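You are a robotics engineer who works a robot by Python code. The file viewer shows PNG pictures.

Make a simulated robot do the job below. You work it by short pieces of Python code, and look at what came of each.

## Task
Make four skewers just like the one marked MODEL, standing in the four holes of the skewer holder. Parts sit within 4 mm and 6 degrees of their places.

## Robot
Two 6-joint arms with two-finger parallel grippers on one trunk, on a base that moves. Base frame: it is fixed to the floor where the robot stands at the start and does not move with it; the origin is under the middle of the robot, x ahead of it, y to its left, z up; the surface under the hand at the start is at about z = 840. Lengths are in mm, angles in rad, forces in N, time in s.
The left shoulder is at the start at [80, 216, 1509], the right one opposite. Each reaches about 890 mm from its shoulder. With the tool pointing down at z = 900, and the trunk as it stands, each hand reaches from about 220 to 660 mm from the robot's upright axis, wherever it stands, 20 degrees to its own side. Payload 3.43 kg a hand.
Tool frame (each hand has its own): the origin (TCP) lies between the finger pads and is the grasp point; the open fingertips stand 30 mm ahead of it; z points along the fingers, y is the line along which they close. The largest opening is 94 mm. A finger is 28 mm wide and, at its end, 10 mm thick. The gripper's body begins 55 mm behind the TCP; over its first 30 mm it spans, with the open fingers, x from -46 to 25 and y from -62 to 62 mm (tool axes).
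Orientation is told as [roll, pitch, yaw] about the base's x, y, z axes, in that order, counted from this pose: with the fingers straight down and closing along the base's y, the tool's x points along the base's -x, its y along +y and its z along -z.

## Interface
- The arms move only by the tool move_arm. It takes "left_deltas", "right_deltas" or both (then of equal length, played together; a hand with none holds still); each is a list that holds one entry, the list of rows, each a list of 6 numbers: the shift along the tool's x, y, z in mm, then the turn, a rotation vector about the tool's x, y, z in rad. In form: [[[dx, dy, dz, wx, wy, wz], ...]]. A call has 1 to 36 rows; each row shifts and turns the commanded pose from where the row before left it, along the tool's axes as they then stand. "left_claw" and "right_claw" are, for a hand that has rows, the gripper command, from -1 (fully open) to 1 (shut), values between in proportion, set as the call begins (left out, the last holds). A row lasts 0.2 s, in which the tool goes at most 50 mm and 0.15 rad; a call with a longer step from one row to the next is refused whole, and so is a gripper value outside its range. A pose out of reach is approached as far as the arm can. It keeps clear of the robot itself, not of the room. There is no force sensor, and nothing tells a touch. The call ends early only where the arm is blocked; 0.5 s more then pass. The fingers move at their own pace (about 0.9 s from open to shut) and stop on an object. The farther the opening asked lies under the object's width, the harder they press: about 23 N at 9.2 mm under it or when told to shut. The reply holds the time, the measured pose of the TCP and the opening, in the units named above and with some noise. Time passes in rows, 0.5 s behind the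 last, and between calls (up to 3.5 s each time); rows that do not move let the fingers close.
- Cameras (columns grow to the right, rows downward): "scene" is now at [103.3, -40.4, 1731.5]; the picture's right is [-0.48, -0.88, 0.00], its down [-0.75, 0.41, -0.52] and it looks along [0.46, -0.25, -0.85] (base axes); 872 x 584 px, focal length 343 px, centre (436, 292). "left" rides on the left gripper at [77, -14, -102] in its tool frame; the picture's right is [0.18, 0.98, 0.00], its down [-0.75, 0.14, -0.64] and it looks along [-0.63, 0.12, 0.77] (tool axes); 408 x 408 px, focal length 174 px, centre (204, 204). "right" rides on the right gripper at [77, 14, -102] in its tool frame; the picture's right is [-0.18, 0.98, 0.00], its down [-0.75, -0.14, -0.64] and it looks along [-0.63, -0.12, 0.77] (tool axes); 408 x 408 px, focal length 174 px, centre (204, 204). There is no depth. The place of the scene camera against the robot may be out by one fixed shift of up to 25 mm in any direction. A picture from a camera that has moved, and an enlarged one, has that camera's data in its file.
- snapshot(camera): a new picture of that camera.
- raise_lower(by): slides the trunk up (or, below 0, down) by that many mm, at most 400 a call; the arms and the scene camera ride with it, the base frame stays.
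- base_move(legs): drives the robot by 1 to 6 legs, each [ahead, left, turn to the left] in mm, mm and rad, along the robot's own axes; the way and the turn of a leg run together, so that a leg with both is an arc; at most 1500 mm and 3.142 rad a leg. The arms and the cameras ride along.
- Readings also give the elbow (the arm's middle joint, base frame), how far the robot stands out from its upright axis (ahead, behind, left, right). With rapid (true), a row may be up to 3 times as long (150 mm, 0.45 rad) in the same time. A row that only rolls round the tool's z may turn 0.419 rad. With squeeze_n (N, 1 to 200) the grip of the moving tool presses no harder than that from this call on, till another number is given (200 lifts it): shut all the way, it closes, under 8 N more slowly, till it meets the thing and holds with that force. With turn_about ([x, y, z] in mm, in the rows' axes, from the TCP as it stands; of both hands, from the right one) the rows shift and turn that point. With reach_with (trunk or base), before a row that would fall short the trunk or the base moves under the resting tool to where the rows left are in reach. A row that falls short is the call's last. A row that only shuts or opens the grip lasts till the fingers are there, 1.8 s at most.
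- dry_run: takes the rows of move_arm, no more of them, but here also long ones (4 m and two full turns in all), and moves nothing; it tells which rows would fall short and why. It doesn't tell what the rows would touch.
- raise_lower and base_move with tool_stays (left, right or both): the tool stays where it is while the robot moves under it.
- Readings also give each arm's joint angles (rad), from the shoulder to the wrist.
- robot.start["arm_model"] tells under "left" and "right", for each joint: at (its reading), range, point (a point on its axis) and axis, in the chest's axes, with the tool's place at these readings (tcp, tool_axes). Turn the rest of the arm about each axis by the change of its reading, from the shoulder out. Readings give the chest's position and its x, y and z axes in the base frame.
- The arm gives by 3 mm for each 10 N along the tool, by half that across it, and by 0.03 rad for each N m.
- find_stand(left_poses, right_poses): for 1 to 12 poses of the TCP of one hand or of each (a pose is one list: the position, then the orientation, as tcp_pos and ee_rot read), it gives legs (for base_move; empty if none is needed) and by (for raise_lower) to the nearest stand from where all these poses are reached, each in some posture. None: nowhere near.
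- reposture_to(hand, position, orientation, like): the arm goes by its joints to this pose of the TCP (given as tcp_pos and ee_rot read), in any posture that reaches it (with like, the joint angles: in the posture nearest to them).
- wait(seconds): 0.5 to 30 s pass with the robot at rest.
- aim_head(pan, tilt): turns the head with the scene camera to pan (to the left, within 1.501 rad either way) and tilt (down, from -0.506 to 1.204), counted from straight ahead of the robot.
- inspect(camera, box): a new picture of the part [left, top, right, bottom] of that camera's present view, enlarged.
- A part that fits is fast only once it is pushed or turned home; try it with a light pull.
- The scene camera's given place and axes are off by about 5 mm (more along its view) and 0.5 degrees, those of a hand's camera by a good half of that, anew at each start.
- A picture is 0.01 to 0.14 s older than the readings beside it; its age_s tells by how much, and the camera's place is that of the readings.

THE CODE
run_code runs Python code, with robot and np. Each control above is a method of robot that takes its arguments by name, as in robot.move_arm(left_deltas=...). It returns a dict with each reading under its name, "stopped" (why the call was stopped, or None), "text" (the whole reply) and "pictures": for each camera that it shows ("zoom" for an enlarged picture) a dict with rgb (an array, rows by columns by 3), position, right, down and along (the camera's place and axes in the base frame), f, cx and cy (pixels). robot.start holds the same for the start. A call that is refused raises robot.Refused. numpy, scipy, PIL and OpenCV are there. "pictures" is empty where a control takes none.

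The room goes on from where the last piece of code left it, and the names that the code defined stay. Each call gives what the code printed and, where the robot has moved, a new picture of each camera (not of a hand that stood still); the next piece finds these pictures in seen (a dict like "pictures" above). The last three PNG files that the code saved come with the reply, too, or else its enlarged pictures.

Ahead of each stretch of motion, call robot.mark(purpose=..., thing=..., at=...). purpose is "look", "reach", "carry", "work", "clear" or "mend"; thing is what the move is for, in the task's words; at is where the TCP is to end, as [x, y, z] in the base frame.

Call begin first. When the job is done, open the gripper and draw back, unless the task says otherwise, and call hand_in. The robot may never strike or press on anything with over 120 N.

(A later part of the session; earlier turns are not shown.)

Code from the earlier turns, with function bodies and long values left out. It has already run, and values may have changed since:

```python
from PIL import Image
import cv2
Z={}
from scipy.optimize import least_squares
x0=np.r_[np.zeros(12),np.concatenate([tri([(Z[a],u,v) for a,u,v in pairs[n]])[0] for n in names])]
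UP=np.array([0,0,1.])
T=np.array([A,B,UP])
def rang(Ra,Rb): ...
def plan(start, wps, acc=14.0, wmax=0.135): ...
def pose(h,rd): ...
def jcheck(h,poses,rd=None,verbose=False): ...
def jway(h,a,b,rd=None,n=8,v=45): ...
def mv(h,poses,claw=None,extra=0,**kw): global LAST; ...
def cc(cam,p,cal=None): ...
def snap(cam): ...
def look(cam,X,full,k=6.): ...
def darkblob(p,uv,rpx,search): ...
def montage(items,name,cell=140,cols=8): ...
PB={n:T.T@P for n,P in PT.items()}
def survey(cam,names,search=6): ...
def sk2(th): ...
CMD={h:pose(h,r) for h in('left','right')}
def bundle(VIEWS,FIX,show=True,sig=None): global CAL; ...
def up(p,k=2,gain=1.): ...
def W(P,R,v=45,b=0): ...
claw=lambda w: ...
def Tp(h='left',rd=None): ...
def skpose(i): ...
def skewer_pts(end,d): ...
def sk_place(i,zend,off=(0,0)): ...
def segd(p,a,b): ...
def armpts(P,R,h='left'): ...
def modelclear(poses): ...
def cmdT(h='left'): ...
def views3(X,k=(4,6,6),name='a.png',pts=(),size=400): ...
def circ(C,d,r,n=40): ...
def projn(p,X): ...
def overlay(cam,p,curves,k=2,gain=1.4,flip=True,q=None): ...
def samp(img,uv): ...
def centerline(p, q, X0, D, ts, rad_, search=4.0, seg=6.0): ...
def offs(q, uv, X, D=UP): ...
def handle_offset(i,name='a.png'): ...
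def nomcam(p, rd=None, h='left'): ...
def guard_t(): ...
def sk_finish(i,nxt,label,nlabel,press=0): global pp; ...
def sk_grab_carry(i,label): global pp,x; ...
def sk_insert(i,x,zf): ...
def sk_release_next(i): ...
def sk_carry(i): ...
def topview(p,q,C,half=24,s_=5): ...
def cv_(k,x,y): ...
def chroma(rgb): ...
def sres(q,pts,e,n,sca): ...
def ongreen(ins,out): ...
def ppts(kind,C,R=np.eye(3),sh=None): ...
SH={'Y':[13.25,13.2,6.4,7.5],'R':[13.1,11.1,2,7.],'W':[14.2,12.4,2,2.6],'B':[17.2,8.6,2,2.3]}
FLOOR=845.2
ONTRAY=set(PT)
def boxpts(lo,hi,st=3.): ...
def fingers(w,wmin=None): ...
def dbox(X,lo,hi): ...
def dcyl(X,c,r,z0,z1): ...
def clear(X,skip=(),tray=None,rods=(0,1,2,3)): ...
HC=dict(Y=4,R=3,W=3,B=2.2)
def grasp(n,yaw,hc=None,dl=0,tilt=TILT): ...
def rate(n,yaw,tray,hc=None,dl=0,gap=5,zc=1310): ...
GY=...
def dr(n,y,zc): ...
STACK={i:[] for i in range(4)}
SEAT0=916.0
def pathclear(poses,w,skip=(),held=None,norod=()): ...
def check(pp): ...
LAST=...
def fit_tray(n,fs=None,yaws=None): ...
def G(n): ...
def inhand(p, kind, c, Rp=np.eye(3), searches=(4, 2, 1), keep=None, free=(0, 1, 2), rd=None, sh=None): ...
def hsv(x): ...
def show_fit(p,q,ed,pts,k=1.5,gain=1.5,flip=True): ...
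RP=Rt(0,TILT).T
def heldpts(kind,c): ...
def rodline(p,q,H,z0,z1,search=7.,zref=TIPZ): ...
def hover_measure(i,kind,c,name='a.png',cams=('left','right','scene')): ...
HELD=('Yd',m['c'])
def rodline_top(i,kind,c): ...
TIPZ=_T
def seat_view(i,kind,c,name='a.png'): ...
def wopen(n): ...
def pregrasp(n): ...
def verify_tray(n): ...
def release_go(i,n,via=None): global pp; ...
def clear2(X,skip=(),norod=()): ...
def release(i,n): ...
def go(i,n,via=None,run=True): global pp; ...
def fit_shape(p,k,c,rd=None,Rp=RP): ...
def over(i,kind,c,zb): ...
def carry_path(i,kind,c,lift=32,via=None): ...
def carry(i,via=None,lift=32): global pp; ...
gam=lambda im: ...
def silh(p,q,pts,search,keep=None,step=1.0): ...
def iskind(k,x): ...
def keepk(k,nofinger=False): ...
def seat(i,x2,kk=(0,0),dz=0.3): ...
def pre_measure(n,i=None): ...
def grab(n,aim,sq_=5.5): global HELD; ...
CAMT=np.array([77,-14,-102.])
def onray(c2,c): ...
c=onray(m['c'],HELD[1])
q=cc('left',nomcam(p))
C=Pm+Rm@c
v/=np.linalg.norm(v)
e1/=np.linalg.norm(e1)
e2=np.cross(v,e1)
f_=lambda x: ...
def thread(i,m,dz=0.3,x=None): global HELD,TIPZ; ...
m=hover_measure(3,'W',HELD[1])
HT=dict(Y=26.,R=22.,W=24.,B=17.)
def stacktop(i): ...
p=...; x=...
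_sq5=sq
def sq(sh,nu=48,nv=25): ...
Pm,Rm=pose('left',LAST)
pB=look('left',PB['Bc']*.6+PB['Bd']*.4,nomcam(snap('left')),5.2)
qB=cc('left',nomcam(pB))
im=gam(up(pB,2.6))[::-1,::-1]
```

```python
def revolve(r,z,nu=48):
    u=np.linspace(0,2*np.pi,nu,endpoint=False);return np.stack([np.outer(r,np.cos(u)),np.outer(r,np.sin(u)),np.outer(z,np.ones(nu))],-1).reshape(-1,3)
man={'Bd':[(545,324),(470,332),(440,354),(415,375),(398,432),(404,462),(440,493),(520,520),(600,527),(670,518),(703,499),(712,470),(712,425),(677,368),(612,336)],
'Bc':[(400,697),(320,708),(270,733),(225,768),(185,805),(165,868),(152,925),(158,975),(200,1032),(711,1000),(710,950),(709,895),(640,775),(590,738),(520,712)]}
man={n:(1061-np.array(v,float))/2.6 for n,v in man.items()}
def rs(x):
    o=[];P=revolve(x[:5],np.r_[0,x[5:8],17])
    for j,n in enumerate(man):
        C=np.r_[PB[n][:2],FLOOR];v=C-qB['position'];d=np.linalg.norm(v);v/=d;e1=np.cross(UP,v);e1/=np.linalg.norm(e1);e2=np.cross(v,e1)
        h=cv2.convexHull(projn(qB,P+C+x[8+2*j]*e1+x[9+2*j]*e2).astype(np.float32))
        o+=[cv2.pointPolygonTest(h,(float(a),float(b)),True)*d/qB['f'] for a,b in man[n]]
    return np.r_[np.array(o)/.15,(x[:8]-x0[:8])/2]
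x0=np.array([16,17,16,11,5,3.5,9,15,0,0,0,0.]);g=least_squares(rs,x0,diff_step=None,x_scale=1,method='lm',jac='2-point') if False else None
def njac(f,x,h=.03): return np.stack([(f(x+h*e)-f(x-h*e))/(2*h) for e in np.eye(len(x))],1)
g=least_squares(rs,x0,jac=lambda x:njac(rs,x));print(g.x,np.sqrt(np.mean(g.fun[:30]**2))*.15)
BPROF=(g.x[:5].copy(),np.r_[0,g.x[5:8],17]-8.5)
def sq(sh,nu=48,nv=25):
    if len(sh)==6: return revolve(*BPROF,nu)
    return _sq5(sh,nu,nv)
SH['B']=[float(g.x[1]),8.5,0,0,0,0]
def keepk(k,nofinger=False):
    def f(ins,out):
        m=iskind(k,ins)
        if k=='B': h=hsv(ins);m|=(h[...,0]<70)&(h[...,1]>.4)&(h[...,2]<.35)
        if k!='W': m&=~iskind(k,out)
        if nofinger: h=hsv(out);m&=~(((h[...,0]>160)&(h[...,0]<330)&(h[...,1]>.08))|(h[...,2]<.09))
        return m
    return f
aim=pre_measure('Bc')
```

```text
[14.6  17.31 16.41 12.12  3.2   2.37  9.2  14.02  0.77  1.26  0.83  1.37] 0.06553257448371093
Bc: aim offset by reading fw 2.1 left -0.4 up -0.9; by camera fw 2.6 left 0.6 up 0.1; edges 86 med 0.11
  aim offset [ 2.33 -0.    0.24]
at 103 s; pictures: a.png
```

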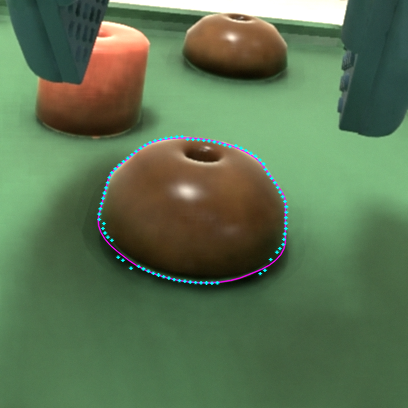

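```python
HC['B']=1.7;SH['B'][0]=17.15
if grab('Bc',aim): m=carry(3)
```

```text
t=104.6 stopped=None tcpT=[ 741.5 -265.6  878.1] err=[-1.6  0.4 -0.2] rot err(mrad)=[-1. -3.  1.] open=46.0 chest=[68.1, -131.0, 1324.8]
t=105.5 stopped=None tcpT=[ 741.9 -266.   878.9] err=[-1.2 -0.   0.6] rot err(mrad)=[-1. -3.  1.] open=31.9 chest=[68.1, -131.1, 1324.8]
planned [ 9.19 -0.   25.19] in hand [ 8.27  0.84 26.65] edges 72 med 0.14
  clearance per row [14, 24, 27, 49, 54, 63, 76, 89, 92, 102, 72, 52, 49, 41, 37, 31, 25, 9, 6, 12] model 116
  20 rows, min reach margin 95, min joint margin 28.2, max joint step 7
   every row is in reach
t=109.9 stopped=None tcpT=[ 876.   376.7 1081.4] err=[-2.5 -1.1 -0.4] rot err(mrad)=[1. 2. 1.] open=31.9 chest=[68.2, -131.0, 1324.8]
left: dir [-0.11  0.99] part-rod -2.01 (part -1.31, rod 0.70, slope -0.001, score 1.01) edges 58 med 0.05 part z 1056.4
right: dir [-0.87  0.49] part-rod -1.30 (part -1.15, rod 0.15, slope -0.004, score 0.96) edges 26 med 0.13 part z 1058.6
scene: dir [-0.58  0.81] part-rod -1.53 (part -1.68, rod -0.15, slope 0.000, score 1.03) edges 39 med 0.04 part z 1057.4
offset a,b [ 0.31 -1.98] resid [ 0.02  0.07 -0.26] rod lean [ 3.58 -0.46] in hand [ 7.43  1.17 27.84]
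at 110 s; pictures: scene, left, g.png, a.png
```

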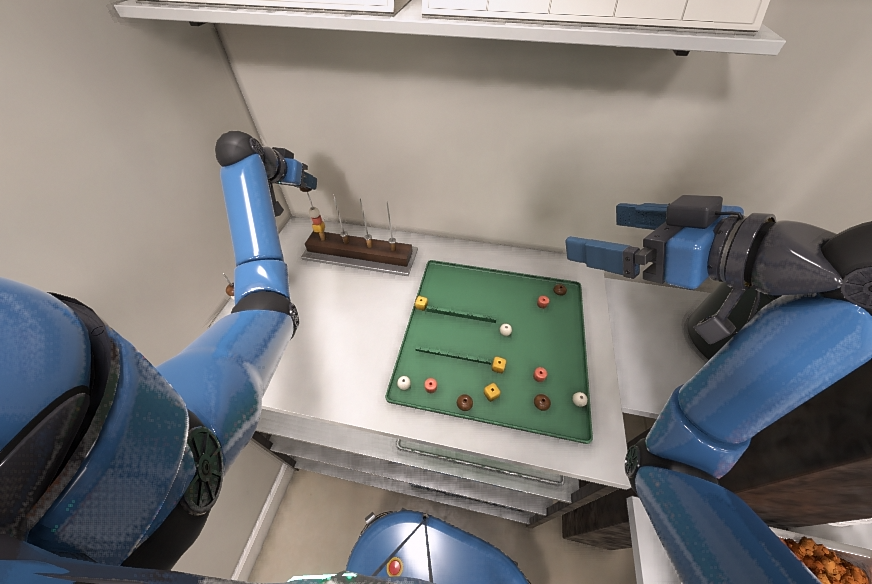

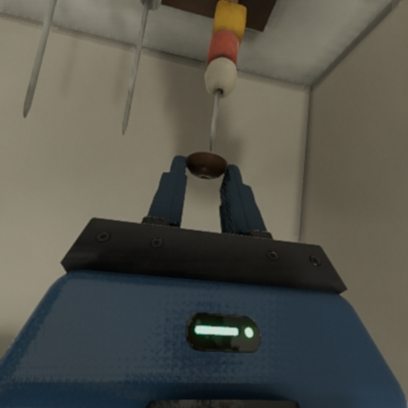

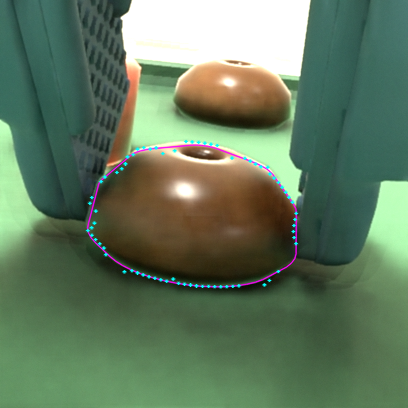

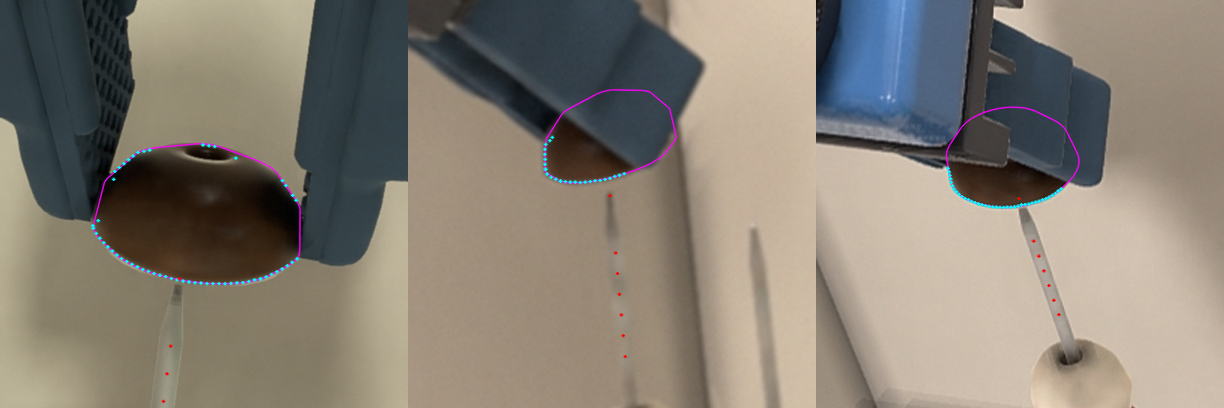

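```python
def thread(i,m,dz=0.1,x=None):
    global HELD,TIPZ
    n,c=HELD;k=n[0];c=(.7*onray(m['c'],c)+.3*m['c'])*[1,0,1]+[0,.4,0];HELD=(n,c)
    err=(T@(pose('left',LAST)[0]-CMD['left'][0]))[:2];x=(m['x'] if x is None else np.array(x))-.55*(err-[-1.9,-0.3]);print('correct by',-x);assert np.linalg.norm(x)<4.5
    P0,R0_=cmdT();Ph=P0-[x[0],x[1],0];z1=over(i,k,c,TIPZ-min(2*SH[k][1]+(4 if k=='B' else 7),31))[0][2]
    r=mv('left',plan(CMD['left'],[W(Ph+[0,0,-2.],R0_,4,1.5),W(Ph+[0,0,-16],R0_,5,0),W(np.r_[Ph[:2],z1],R0_,10)]))
    Pm,Rm=pose('left',LAST);_T=TIPZ;TIPZ=(Pm+Rm@c)[2]-SH[k][1]+(5 if k=='B' else 2)
    try: m2=hover_measure(i,k,c,'t.png')
    finally: TIPZ=_T
    dc=onray(m2['c'],c)-onray(m['c'],c);x2=m2.get('x');vert=(RP.T@dc)[2];print('slip up',round(vert,2))
    if x2 is None and m2['rows'] and m2['rows'][0][0]=='left': x2=np.array([0,m2['rows'][0][2]])
    if x2 is None or np.abs(x2).max()>1.8 or abs(vert)>1.5: print('CHECK');return False
    seat(i,np.clip(x2,-1,1),(0,0),dz);return True
ok=thread(3,m)
```

```text
correct by [-0.62  1.51]
t=111.6 stopped=None tcpT=[ 876.1  379.7 1053. ] err=[-1.8  0.4 -0.9] rot err(mrad)=[ 1.  3. -0.] open=31.9 chest=[68.1, -131.0, 1324.8]
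left: dir [-0.09  1.  ] part-rod 0.61 (part 1.81, rod 1.20, slope -0.004, score 1.00) edges 58 med 0.06 part z 1028.2
right: dir [-0.87  0.49] part-rod -0.58 (part -0.23, rod 0.35, slope 0.003, score 1.00) edges 26 med 0.11 part z 1030.9
scene: dir [-0.58  0.81] part-rod 0.26 (part 0.21, rod -0.05, slope 0.000, score 1.02) edges 37 med 0.03 part z 1029.6
offset a,b [0.99 0.72] resid [ 0.01  0.07 -0.25] rod lean [-6.03 -4.56] in hand [ 7.27  1.33 27.68]
slip up 0.21
t=112.7 stopped=None tcpT=[ 876.7  377.9 1021. ] err=[-0.3 -0.9  0. ] rot err(mrad)=[1. 3. 2.] open=31.9 chest=[68.2, -130.9, 1324.8]
in hand [ 7.84  0.91 27.3 ] was [ 8.34  0.4  26.15]
at 113 s; pictures: scene, left, t.png, a.png
```

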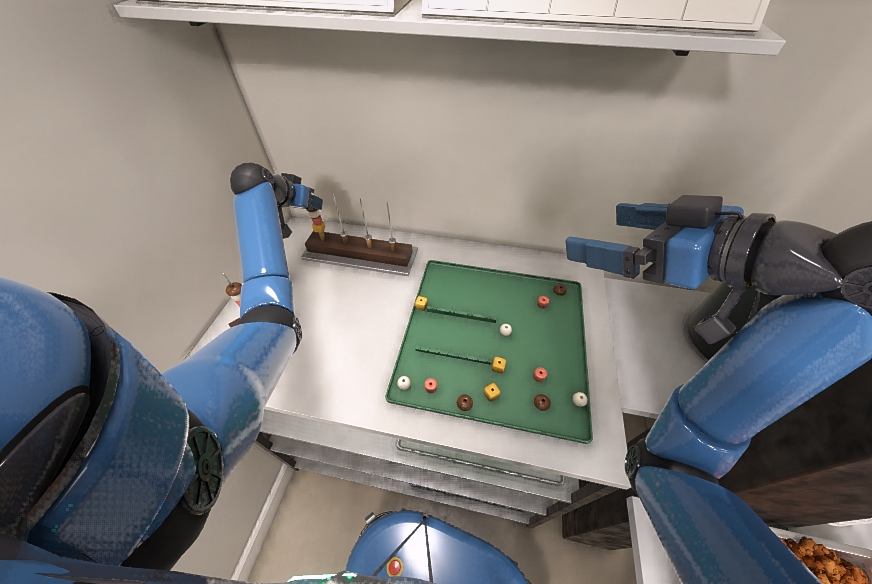

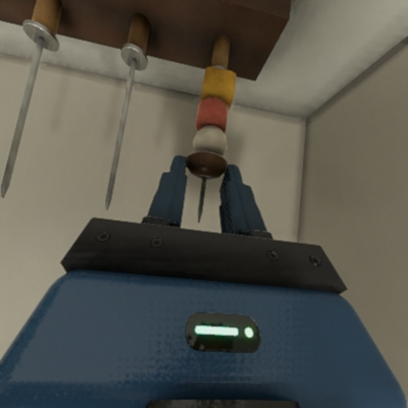

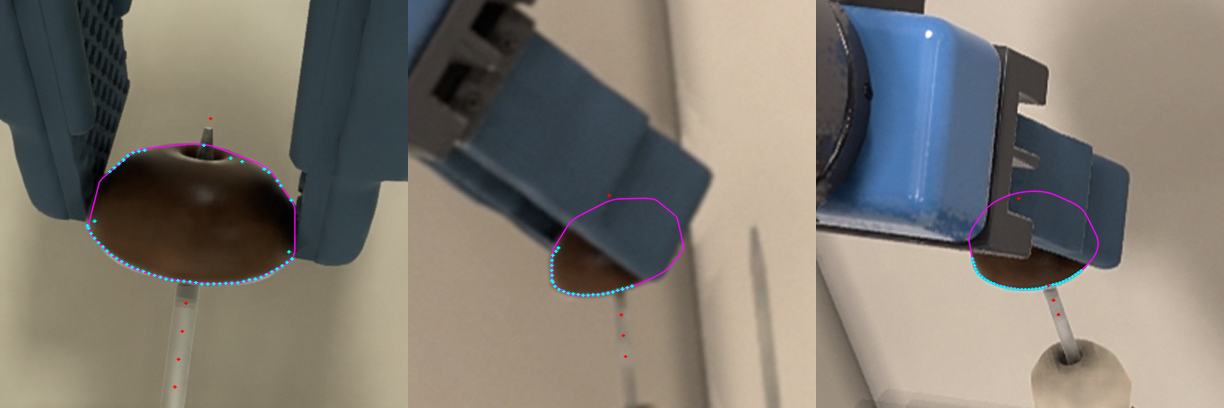

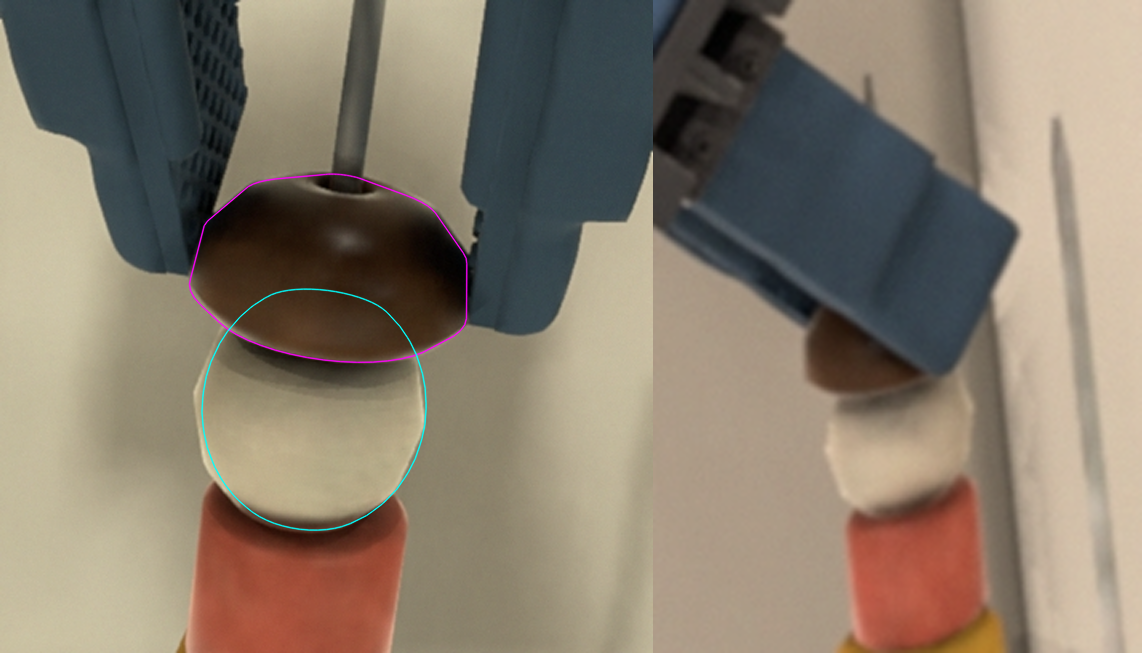

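```python
release(3,'Yb');it=verify_tray('Yb');aim=go(3,'Yb')
```

```text
t=113.5 stopped=None tcpT=[ 876.1  378.6 1021.5] err=[-0.9 -0.1  0.5] rot err(mrad)=[-0.  3.  1.] open=45.3 chest=[68.2, -130.9, 1324.8]
Yb seen at offset [0.02 0.06]
  clearance per row [5, 10, 23, 31, 57, 77, 85, 101, 95, 83, 70, 68, 67, 57, 46, 31, 16, 10] model 83
  18 rows, min reach margin 89, min joint margin 11.8, max joint step 7
   every row is in reach
t=117.6 stopped=None tcpT=[ 607.1 -142.2  908.4] err=[-2.8  0.8 -1.8] rot err(mrad)=[ 1. -2.  3.] open=37.1 chest=[68.0, -131.0, 1324.8]
Yb: aim offset by reading fw 0.5 left 2.7 up 1.8; by camera fw -0.7 left 3.7 up 1.1; edges 80 med 0.07
  aim offset [ 3.78 -0.57  0.69]
at 118 s; pictures: scene, left, a.png
```

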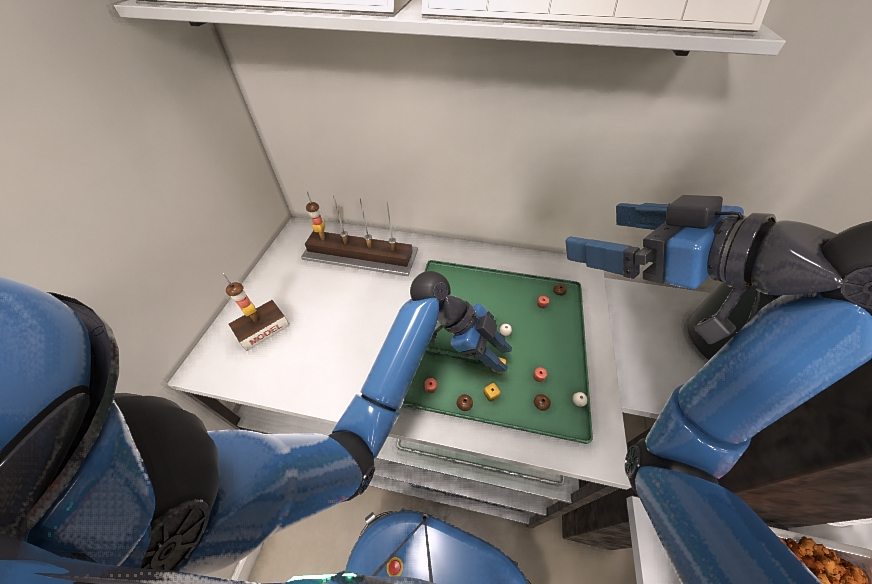

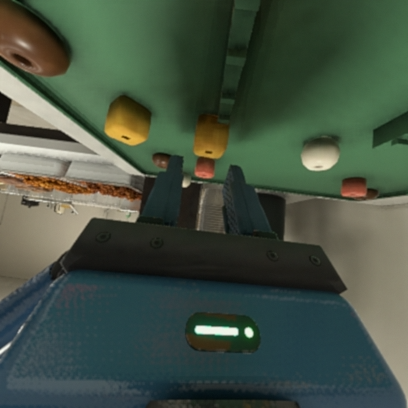

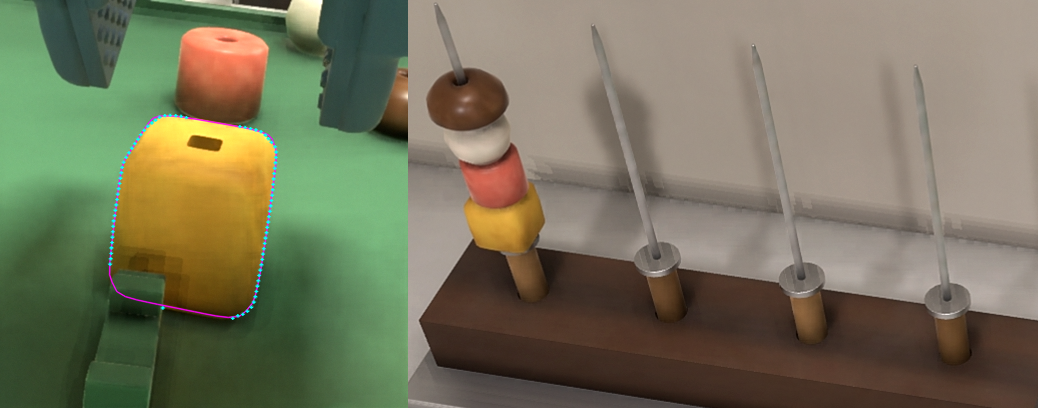

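```python
HOFF=np.array([0,-0.6,0])
if grab('Yb',aim): m=carry(2)
```

```text
t=118.9 stopped=None tcpT=[ 609.1 -142.9  881.8] err=[-1.9  0.7  0.8] rot err(mrad)=[ 1. -1.  4.] open=37.1 chest=[68.1, -131.0, 1324.8]
t=119.6 stopped=None tcpT=[ 609.3 -142.9  881.4] err=[-1.7  0.7  0.4] rot err(mrad)=[ 1. -1.  4.] open=24.8 chest=[68.1, -131.0, 1324.8]
planned [ 7.49 -0.   23.49] in hand [ 8.42  0.5  23.27] edges 74 med 0.12
  clearance per row [4, 17, 28, 45, 63, 71, 78, 83, 97, 114, 86, 69, 54, 41, 30, 12, 5, 5] model 149
  18 rows, min reach margin 124, min joint margin 14.6, max joint step 6
   every row is in reach
t=123.7 stopped=None tcpT=[ 878.9  309.1 1085.1] err=[-0.5  0.9  0.4] rot err(mrad)=[-2.  3. -3.] open=24.8 chest=[68.2, -131.0, 1324.8]
left: dir [-0.09  1.  ] part-rod 1.38 (part 0.48, rod -0.90, slope -0.002, score 1.00) edges 68 med 0.07 part z 1062.6
right: dir [-0.85  0.52] part-rod -0.08 (part 0.12, rod 0.20, slope 0.000, score 0.96) edges 35 med 0.14 part z 1063.1
scene: dir [-0.52  0.85] part-rod 0.93 (part 0.63, rod -0.30, slope 0.000, score 1.02) edges 43 med 0.06 part z 1063.5
offset a,b [0.96 1.49] resid [ 0.01  0.04 -0.16] rod lean [-1.57 -2.1 ] in hand [ 9.44  0.44 22.27]
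at 124 s; pictures: scene, left, g.png, a.png
```

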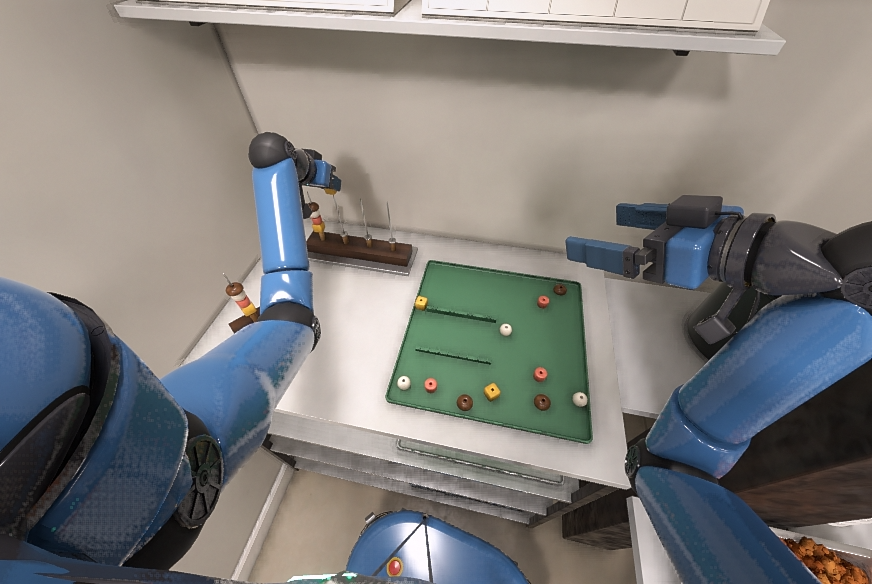

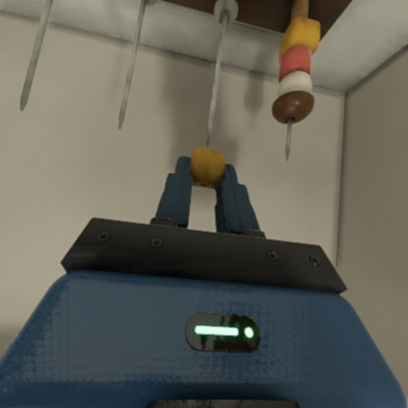

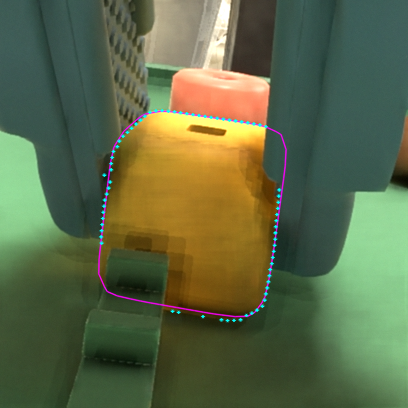

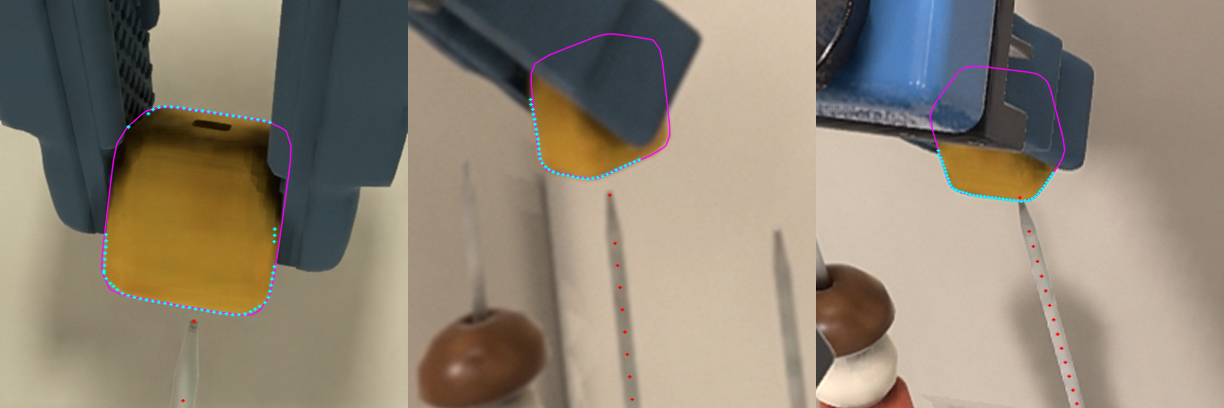

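```python
cl=pathclear([W(*over(2,'Y',HELD[1],z))[:2] for z in(1040,1000,980,960,940,916)],38,norod=(2,))
if cl.min()>8: ok=thread(2,m)
```

```text
clearance per row [38, 25, 21, 20, 20, 17] model 111
correct by [-0.21 -0.84]
t=125.4 stopped=None tcpT=[ 878.1  307.8 1047.3] err=[-1.1  0.4  0.3] rot err(mrad)=[-4.  5. -5.] open=24.8 chest=[68.3, -131.0, 1324.8]
left: dir [-0.1   0.99] part-rod -0.23 (part -0.53, rod -0.30, slope -0.002, score 1.02) edges 68 med 0.09 part z 1025.3
right: dir [-0.85  0.52] part-rod -0.82 (part -0.72, rod 0.10, slope -0.001, score 0.96) edges 36 med 0.10 part z 1025.5
scene: dir [-0.52  0.85] part-rod -0.58 (part -0.88, rod -0.30, slope 0.000, score 1.02) edges 40 med 0.06 part z 1026.1
offset a,b [ 0.88 -0.14] resid [-0. -0.  0.] rod lean [-0.45 -1.96] in hand [ 9.25  0.71 21.82]
slip up 0.38
t=127.1 stopped=None tcpT=[878.2 308.2 951.9] err=[-0.3  0.7 -0.2] rot err(mrad)=[-4.  3. -5.] open=24.8 chest=[68.2, -131.0, 1324.8]
in hand [ 9.51  0.22 22.26] was [ 8.85  0.4  23.35]
at 127 s; pictures: scene, left, t.png, a.png
```

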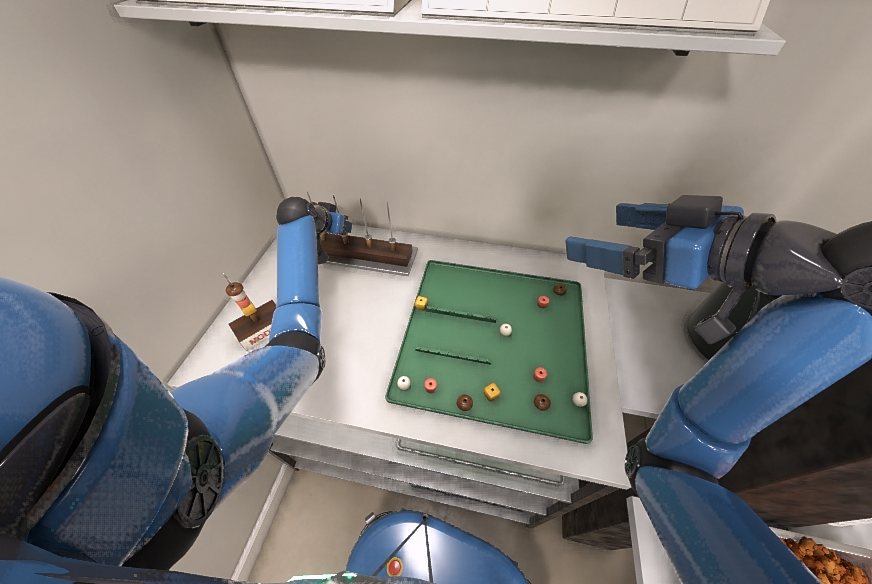

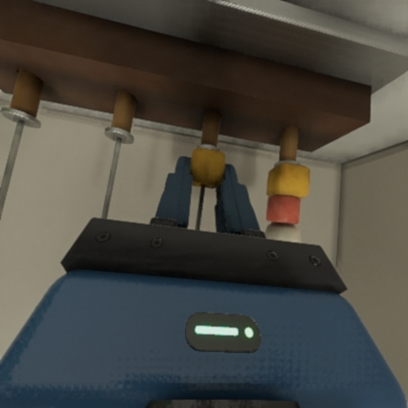

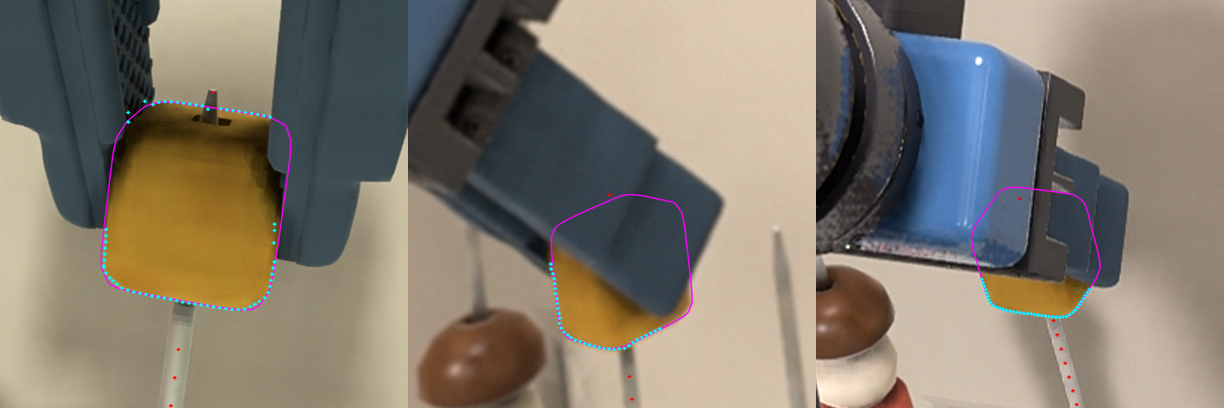

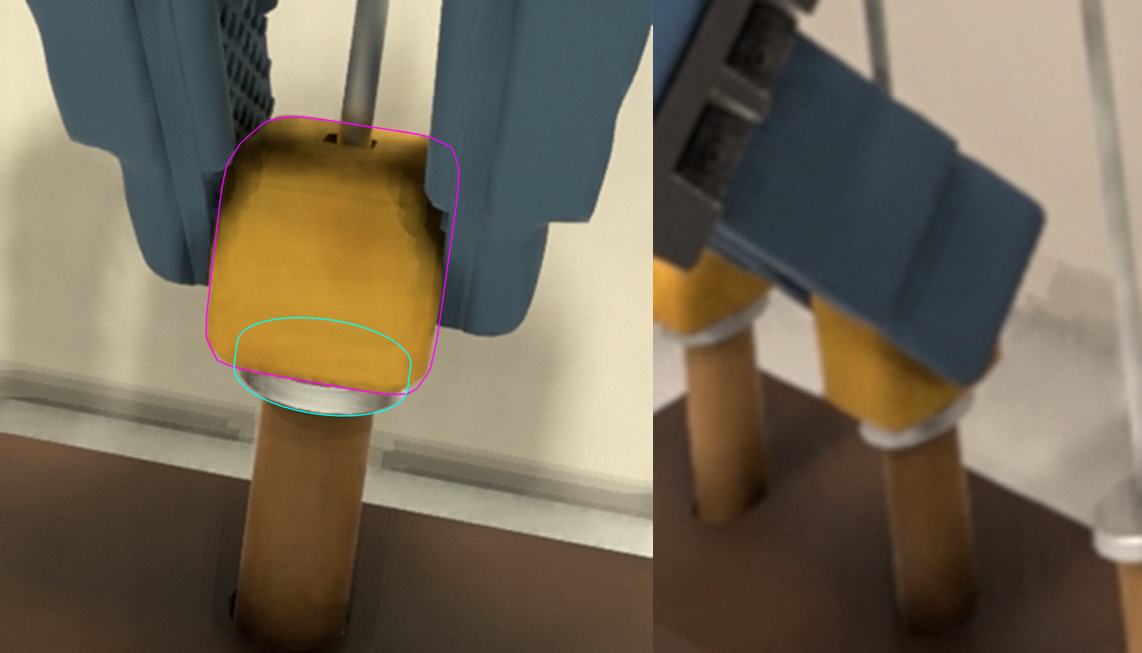

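```python
def fetch(i_from,n,i_to):
    release(i_from,n);it=verify_tray(n);aim=go(i_from,n)
    if aim is None: return None
    Image.open('a.png').save('p.png')
    if not grab(n,aim): print('GRIP DOUBTFUL');return None
    m=carry(i_to)
    if m is not None:
        a=Image.open('a.png');p_=Image.open('p.png');g_=Image.open('g.png');im=Image.new('RGB',(1224,408+345));im.paste(a,(0,345));im.paste(p_.resize((878,345)),(0,0));im.paste(g_.resize((345,345)),(879,0))
        import os
        for f_ in('a.png','p.png','g.png'): os.remove(f_)
        im.save('s.png')
    return m
m=fetch(2,'Rb',2)
```

```text
t=128.1 stopped=None tcpT=[878.1 308.1 951.3] err=[-0.4  0.6 -0.8] rot err(mrad)=[-4.  5. -5.] open=37.7 chest=[68.2, -130.9, 1324.8]
Rb seen at offset [-0.23  0.15]
  clearance per row [4, 4, 18, 34, 60, 76, 81, 54, 48, 45, 49, 56, 61, 56, 52, 34, 30, 15, 9] model 104
  19 rows, min reach margin 94, min joint margin 27.3, max joint step 7
   every row is in reach
t=132.4 stopped=None tcpT=[ 592.7 -239.4  908.1] err=[-0.9  0.7  1.9] rot err(mrad)=[-1. -0.  1.] open=37.7 chest=[68.1, -131.0, 1324.8]
Rb: aim offset by reading fw 1.1 left -0.3 up -1.9; by camera fw 1.3 left 0.1 up -1.2; edges 100 med 0.08
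  aim offset [ 1.08 -0.33 -1.14]
t=133.4 stopped=None tcpT=[ 590.1 -239.6  879.3] err=[-1.9  0.8  1.1] rot err(mrad)=[-1. -0.  1.] open=37.7 chest=[68.1, -131.0, 1324.8]
t=134.7 stopped=None tcpT=[ 590.4 -239.7  879.5] err=[-1.5  0.7  1.3] rot err(mrad)=[-1. -0.  1.] open=25.9 chest=[68.1, -131.0, 1324.8]
planned [ 8.2 -0.  24.2] in hand [ 7.32  0.39 22.98] edges 54 med 0.05
  clearance per row [20, 34, 54, 53, 54, 70, 78, 85, 93, 103, 118, 89, 71, 54, 39, 27, 14, 5, 5] model 148
  19 rows, min reach margin 124, min joint margin 24.7, max joint step 7
   every row is in reach
t=139.1 stopped=None tcpT=[ 878.9  307.  1083.3] err=[ 0.1 -1.2  1.6] rot err(mrad)=[ 1.  1. -4.] open=25.9 chest=[68.1, -131.0, 1324.8]
left: dir [-0.11  0.99] part-rod 0.19 (part -1.51, rod -1.70, slope 0.000, score 1.00) edges 61 med 0.11 part z 1061.0
right: dir [-0.85  0.52] part-rod -2.15 (part -1.95, rod 0.20, slope 0.001, score 1.01) edges 24 med 0.07 part z 1061.9
scene: dir [-0.52  0.85] part-rod -0.90 (part -1.10, rod -0.20, slope 0.000, score 1.01) edges 34 med 0.04 part z 1061.7
offset a,b [2.8  0.51] resid [ 0.01  0.03 -0.12] rod lean [-1.14 -0.16] in hand [ 7.23  0.79 24.25]
at 139 s; pictures: scene, left, s.png
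```

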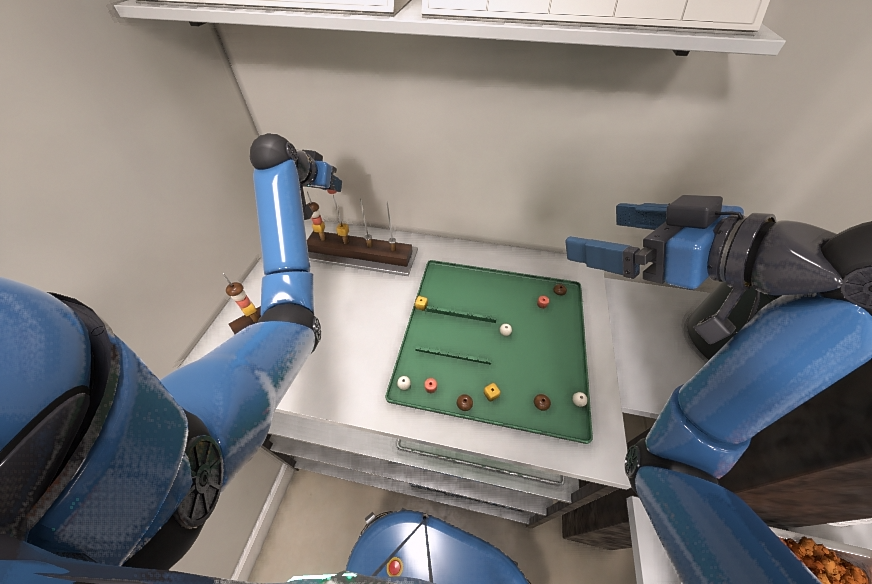

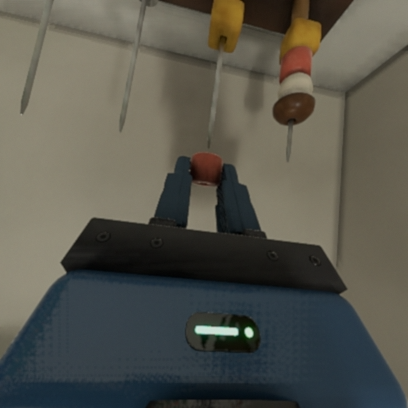

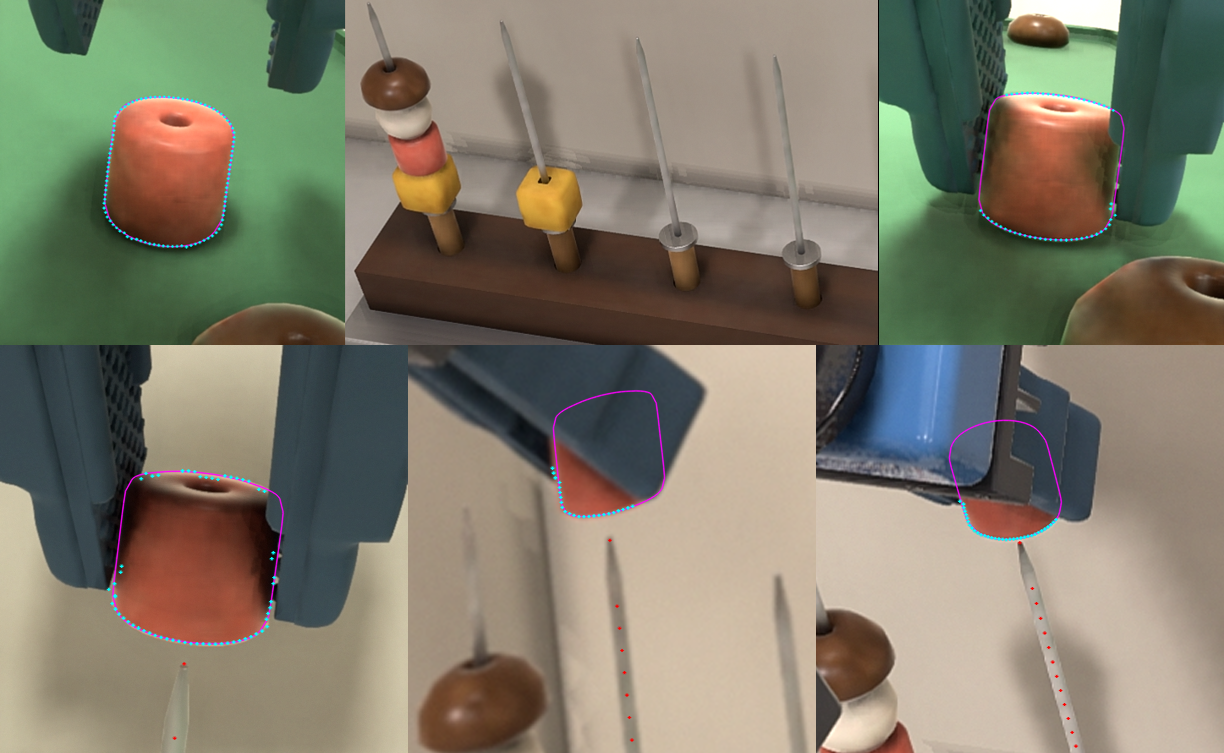

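```python
def thr(i,m,**k):
    import os
    ok=thread(i,m,**k);t_=Image.open('t.png');t_.load()
    if ok:
        a=Image.open('a.png').resize((700,400));im=Image.new('RGB',(1224,408+400));im.paste(t_,(0,0));im.paste(a,(0,408));os.remove('a.png');os.remove('t.png');im.resize((918,606)).save('u.png')
    return ok
ok=thr(2,m)
```

```text
correct by [-1.71 -1.02]
t=140.7 stopped=None tcpT=[ 876.2  307.4 1047.8] err=[-0.9  0.2  1.9] rot err(mrad)=[ 1.  3. -4.] open=25.9 chest=[68.2, -130.9, 1324.8]
left: dir [-0.1   0.99] part-rod -0.35 (part -0.85, rod -0.50, slope 0.000, score 1.01) edges 56 med 0.10 part z 1026.2
right: dir [-0.85  0.52] part-rod -0.84 (part -0.49, rod 0.35, slope 0.003, score 1.01) edges 25 med 0.10 part z 1026.3
scene: dir [-0.52  0.85] part-rod -0.37 (part -0.72, rod -0.35, slope -0.001, score 1.02) edges 29 med 0.06 part z 1026.6
offset a,b [ 0.76 -0.26] resid [ 0.02  0.06 -0.25] rod lean [-3.18 -0.48] in hand [ 7.08  0.76 23.42]
slip up 0.52
t=142.2 stopped=None tcpT=[875.  308.6 976.3] err=[-1.6  1.1  0.9] rot err(mrad)=[ 1.  0. -3.] open=25.9 chest=[68.2, -130.9, 1324.8]
in hand [ 7.23  0.66 25.39] was [ 7.49  0.4  23.78]
at 142 s; pictures: scene, left, u.png
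```

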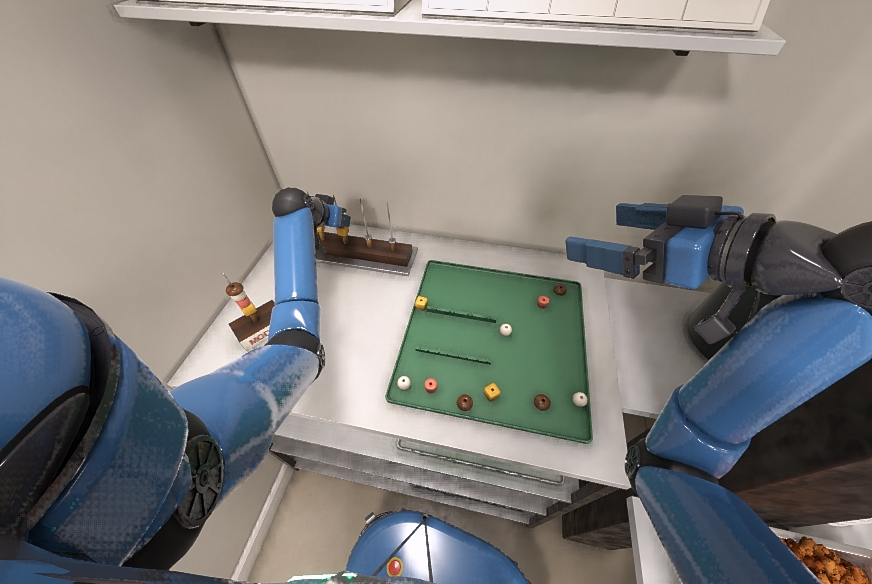

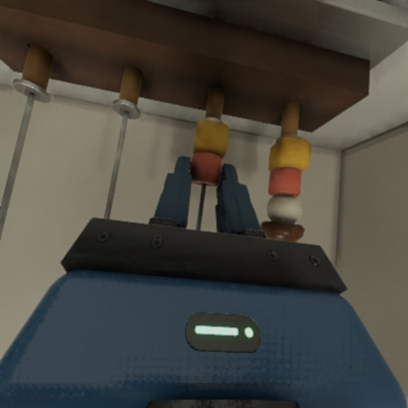

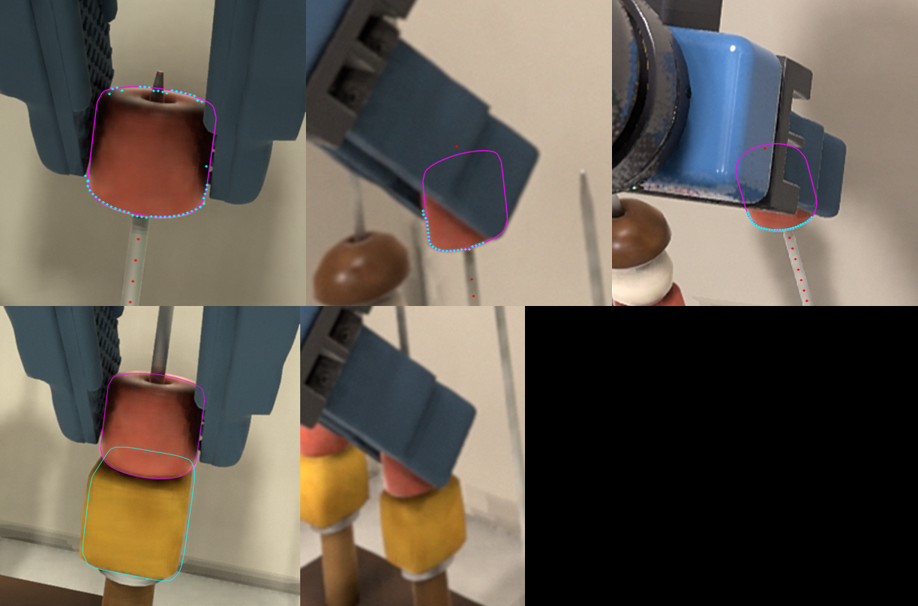

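```python
print(rate('Wc',GY['Wc'],ONTRAY,zc=1325))
m=fetch(2,'Wc',2)
```

```text
Wc yaw   -78 fing   6.2 body  14.9 reach  178 lim  46 q [-32.   9.  97.  27. -69. -37.] elb [294.  38. 973.]
t=143.0 stopped=None tcpT=[875.2 307.7 977.2] err=[-1.4  0.2  1.8] rot err(mrad)=[ 0.  2. -4.] open=38.9 chest=[68.2, -131.0, 1324.8]
Wc seen at offset [-0.23  0.11]
  clearance per row [5, 9, 24, 40, 61, 82, 84, 67, 64, 60, 64, 66, 61, 55, 63, 48, 41, 31, 15, 8] model 110
  20 rows, min reach margin 105, min joint margin 29.1, max joint step 7
   every row is in reach
t=147.5 stopped=None tcpT=[ 560.3 -313.8  908.5] err=[-1.9  0.5  0.8] rot err(mrad)=[-0.  4. -2.] open=38.9 chest=[68.1, -130.9, 1324.8]
Wc: aim offset by reading fw 0.9 left 2.0 up -0.8; by camera fw 1.1 left 4.1 up -0.5; edges 82 med 0.12
  aim offset [ 4.24 -0.1  -0.44]
t=148.7 stopped=None tcpT=[ 563.2 -314.5  879.1] err=[-0.5 -0.1  0.2] rot err(mrad)=[ 1.  3. -3.] open=38.9 chest=[68.1, -131.1, 1324.8]
t=149.4 stopped=None tcpT=[ 562.2 -313.5  880.8] err=[-1.5  0.9  1.9] rot err(mrad)=[ 1.  3. -3.] open=27.4 chest=[68.1, -131.1, 1324.8]
planned [ 7.67 -0.   23.67] in hand [ 7.37  0.94 22.92] edges 81 med 0.08
  clearance per row [8, 23, 41, 41, 61, 61, 67, 83, 90, 97, 104, 113, 116, 84, 67, 50, 39, 27, 14, 5, 5] model 149
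  21 rows, min reach margin 124, min joint margin 23.5, max joint step 6
   every row is in reach
t=154.0 stopped=None tcpT=[ 878.6  307.4 1082.6] err=[-0.5 -0.8  0.2] rot err(mrad)=[ 3.  1. -2.] open=27.4 chest=[68.3, -130.9, 1324.8]
left: dir [-0.11  0.99] part-rod -0.03 (part -1.13, rod -1.10, slope -0.002, score 1.01) edges 62 med 0.07 part z 1059.6
right: dir [-0.85  0.52] part-rod -1.41 (part -1.16, rod 0.25, slope 0.001, score 1.01) edges 18 med 0.23 part z 1063.1
scene: dir [-0.52  0.85] part-rod -1.04 (part -1.24, rod -0.20, slope 0.000, score 1.02) edges 31 med 0.13 part z 1061.3
offset a,b [1.81 0.15] resid [-0.01 -0.05  0.23] rod lean [-2.72 -2.27] in hand [ 6.54  0.85 25.9 ]
at 154 s; pictures: scene, left, s.png
```

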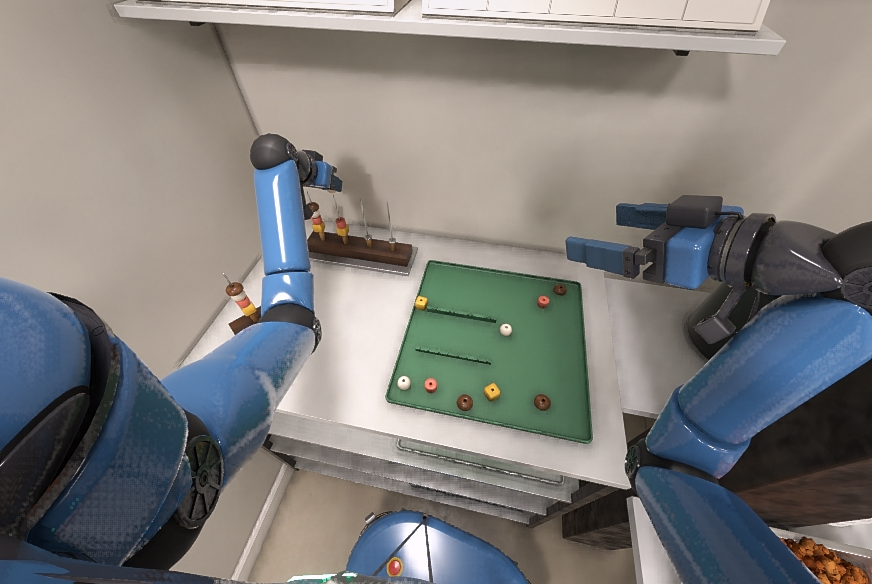

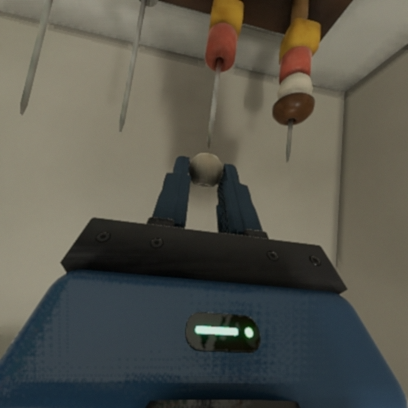

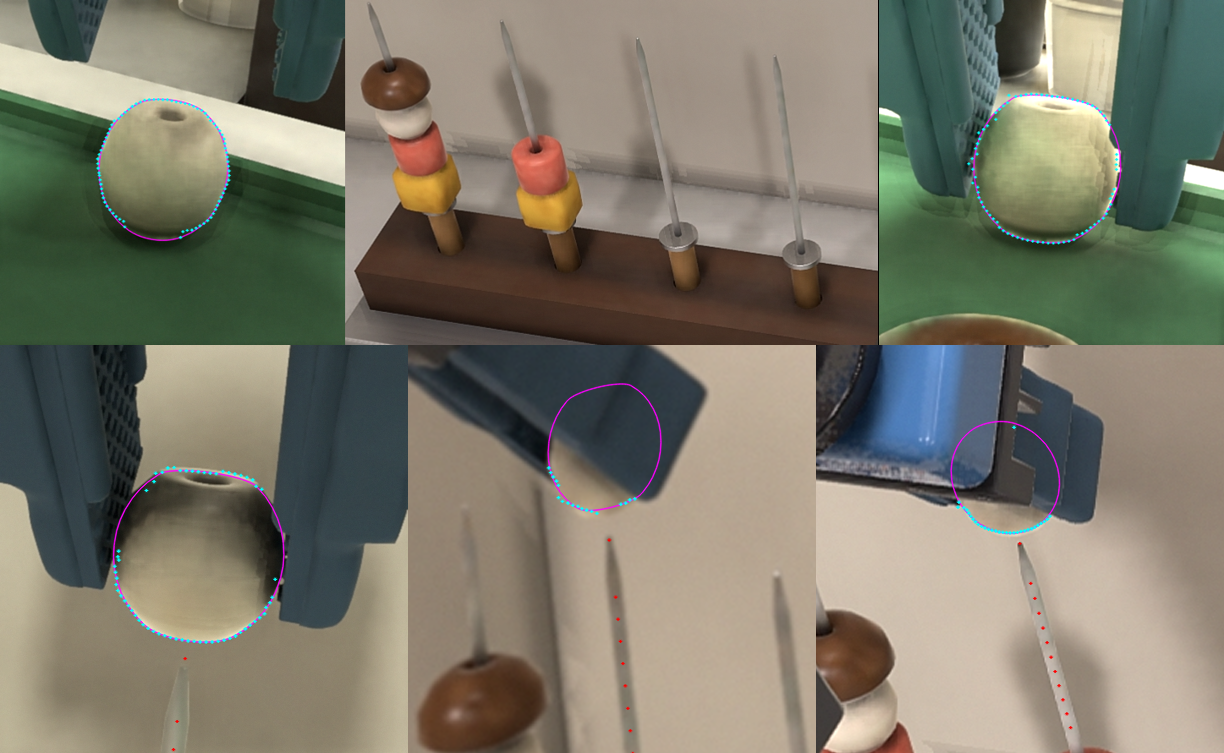

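```python
ok=thr(2,m)
```

```text
correct by [-1.03 -0.44]
t=155.6 stopped=None tcpT=[ 877.5  307.  1046.3] err=[-0.5 -0.8  0.8] rot err(mrad)=[ 3.  1. -2.] open=27.4 chest=[68.3, -130.9, 1324.8]
left: dir [-0.11  0.99] part-rod -0.53 (part -1.43, rod -0.90, slope 0.000, score 1.02) edges 60 med 0.07 part z 1024.6
right: dir [-0.85  0.52] part-rod 1.77 (part 1.72, rod -0.05, slope 0.001, score 1.00) edges 21 med 0.10 part z 1025.4
scene: dir [-0.52  0.85] part-rod -0.91 (part -1.41, rod -0.50, slope 0.000, score 1.02) edges 29 med 0.07 part z 1025.3
offset a,b [-2.23 -0.86] resid [-0.09 -0.32  1.34] rod lean [-1.14 -0.16] in hand [ 7.26  0.6  23.39]
slip up 0.56
CHECK
at 156 s; pictures: scene, left, t.png
```

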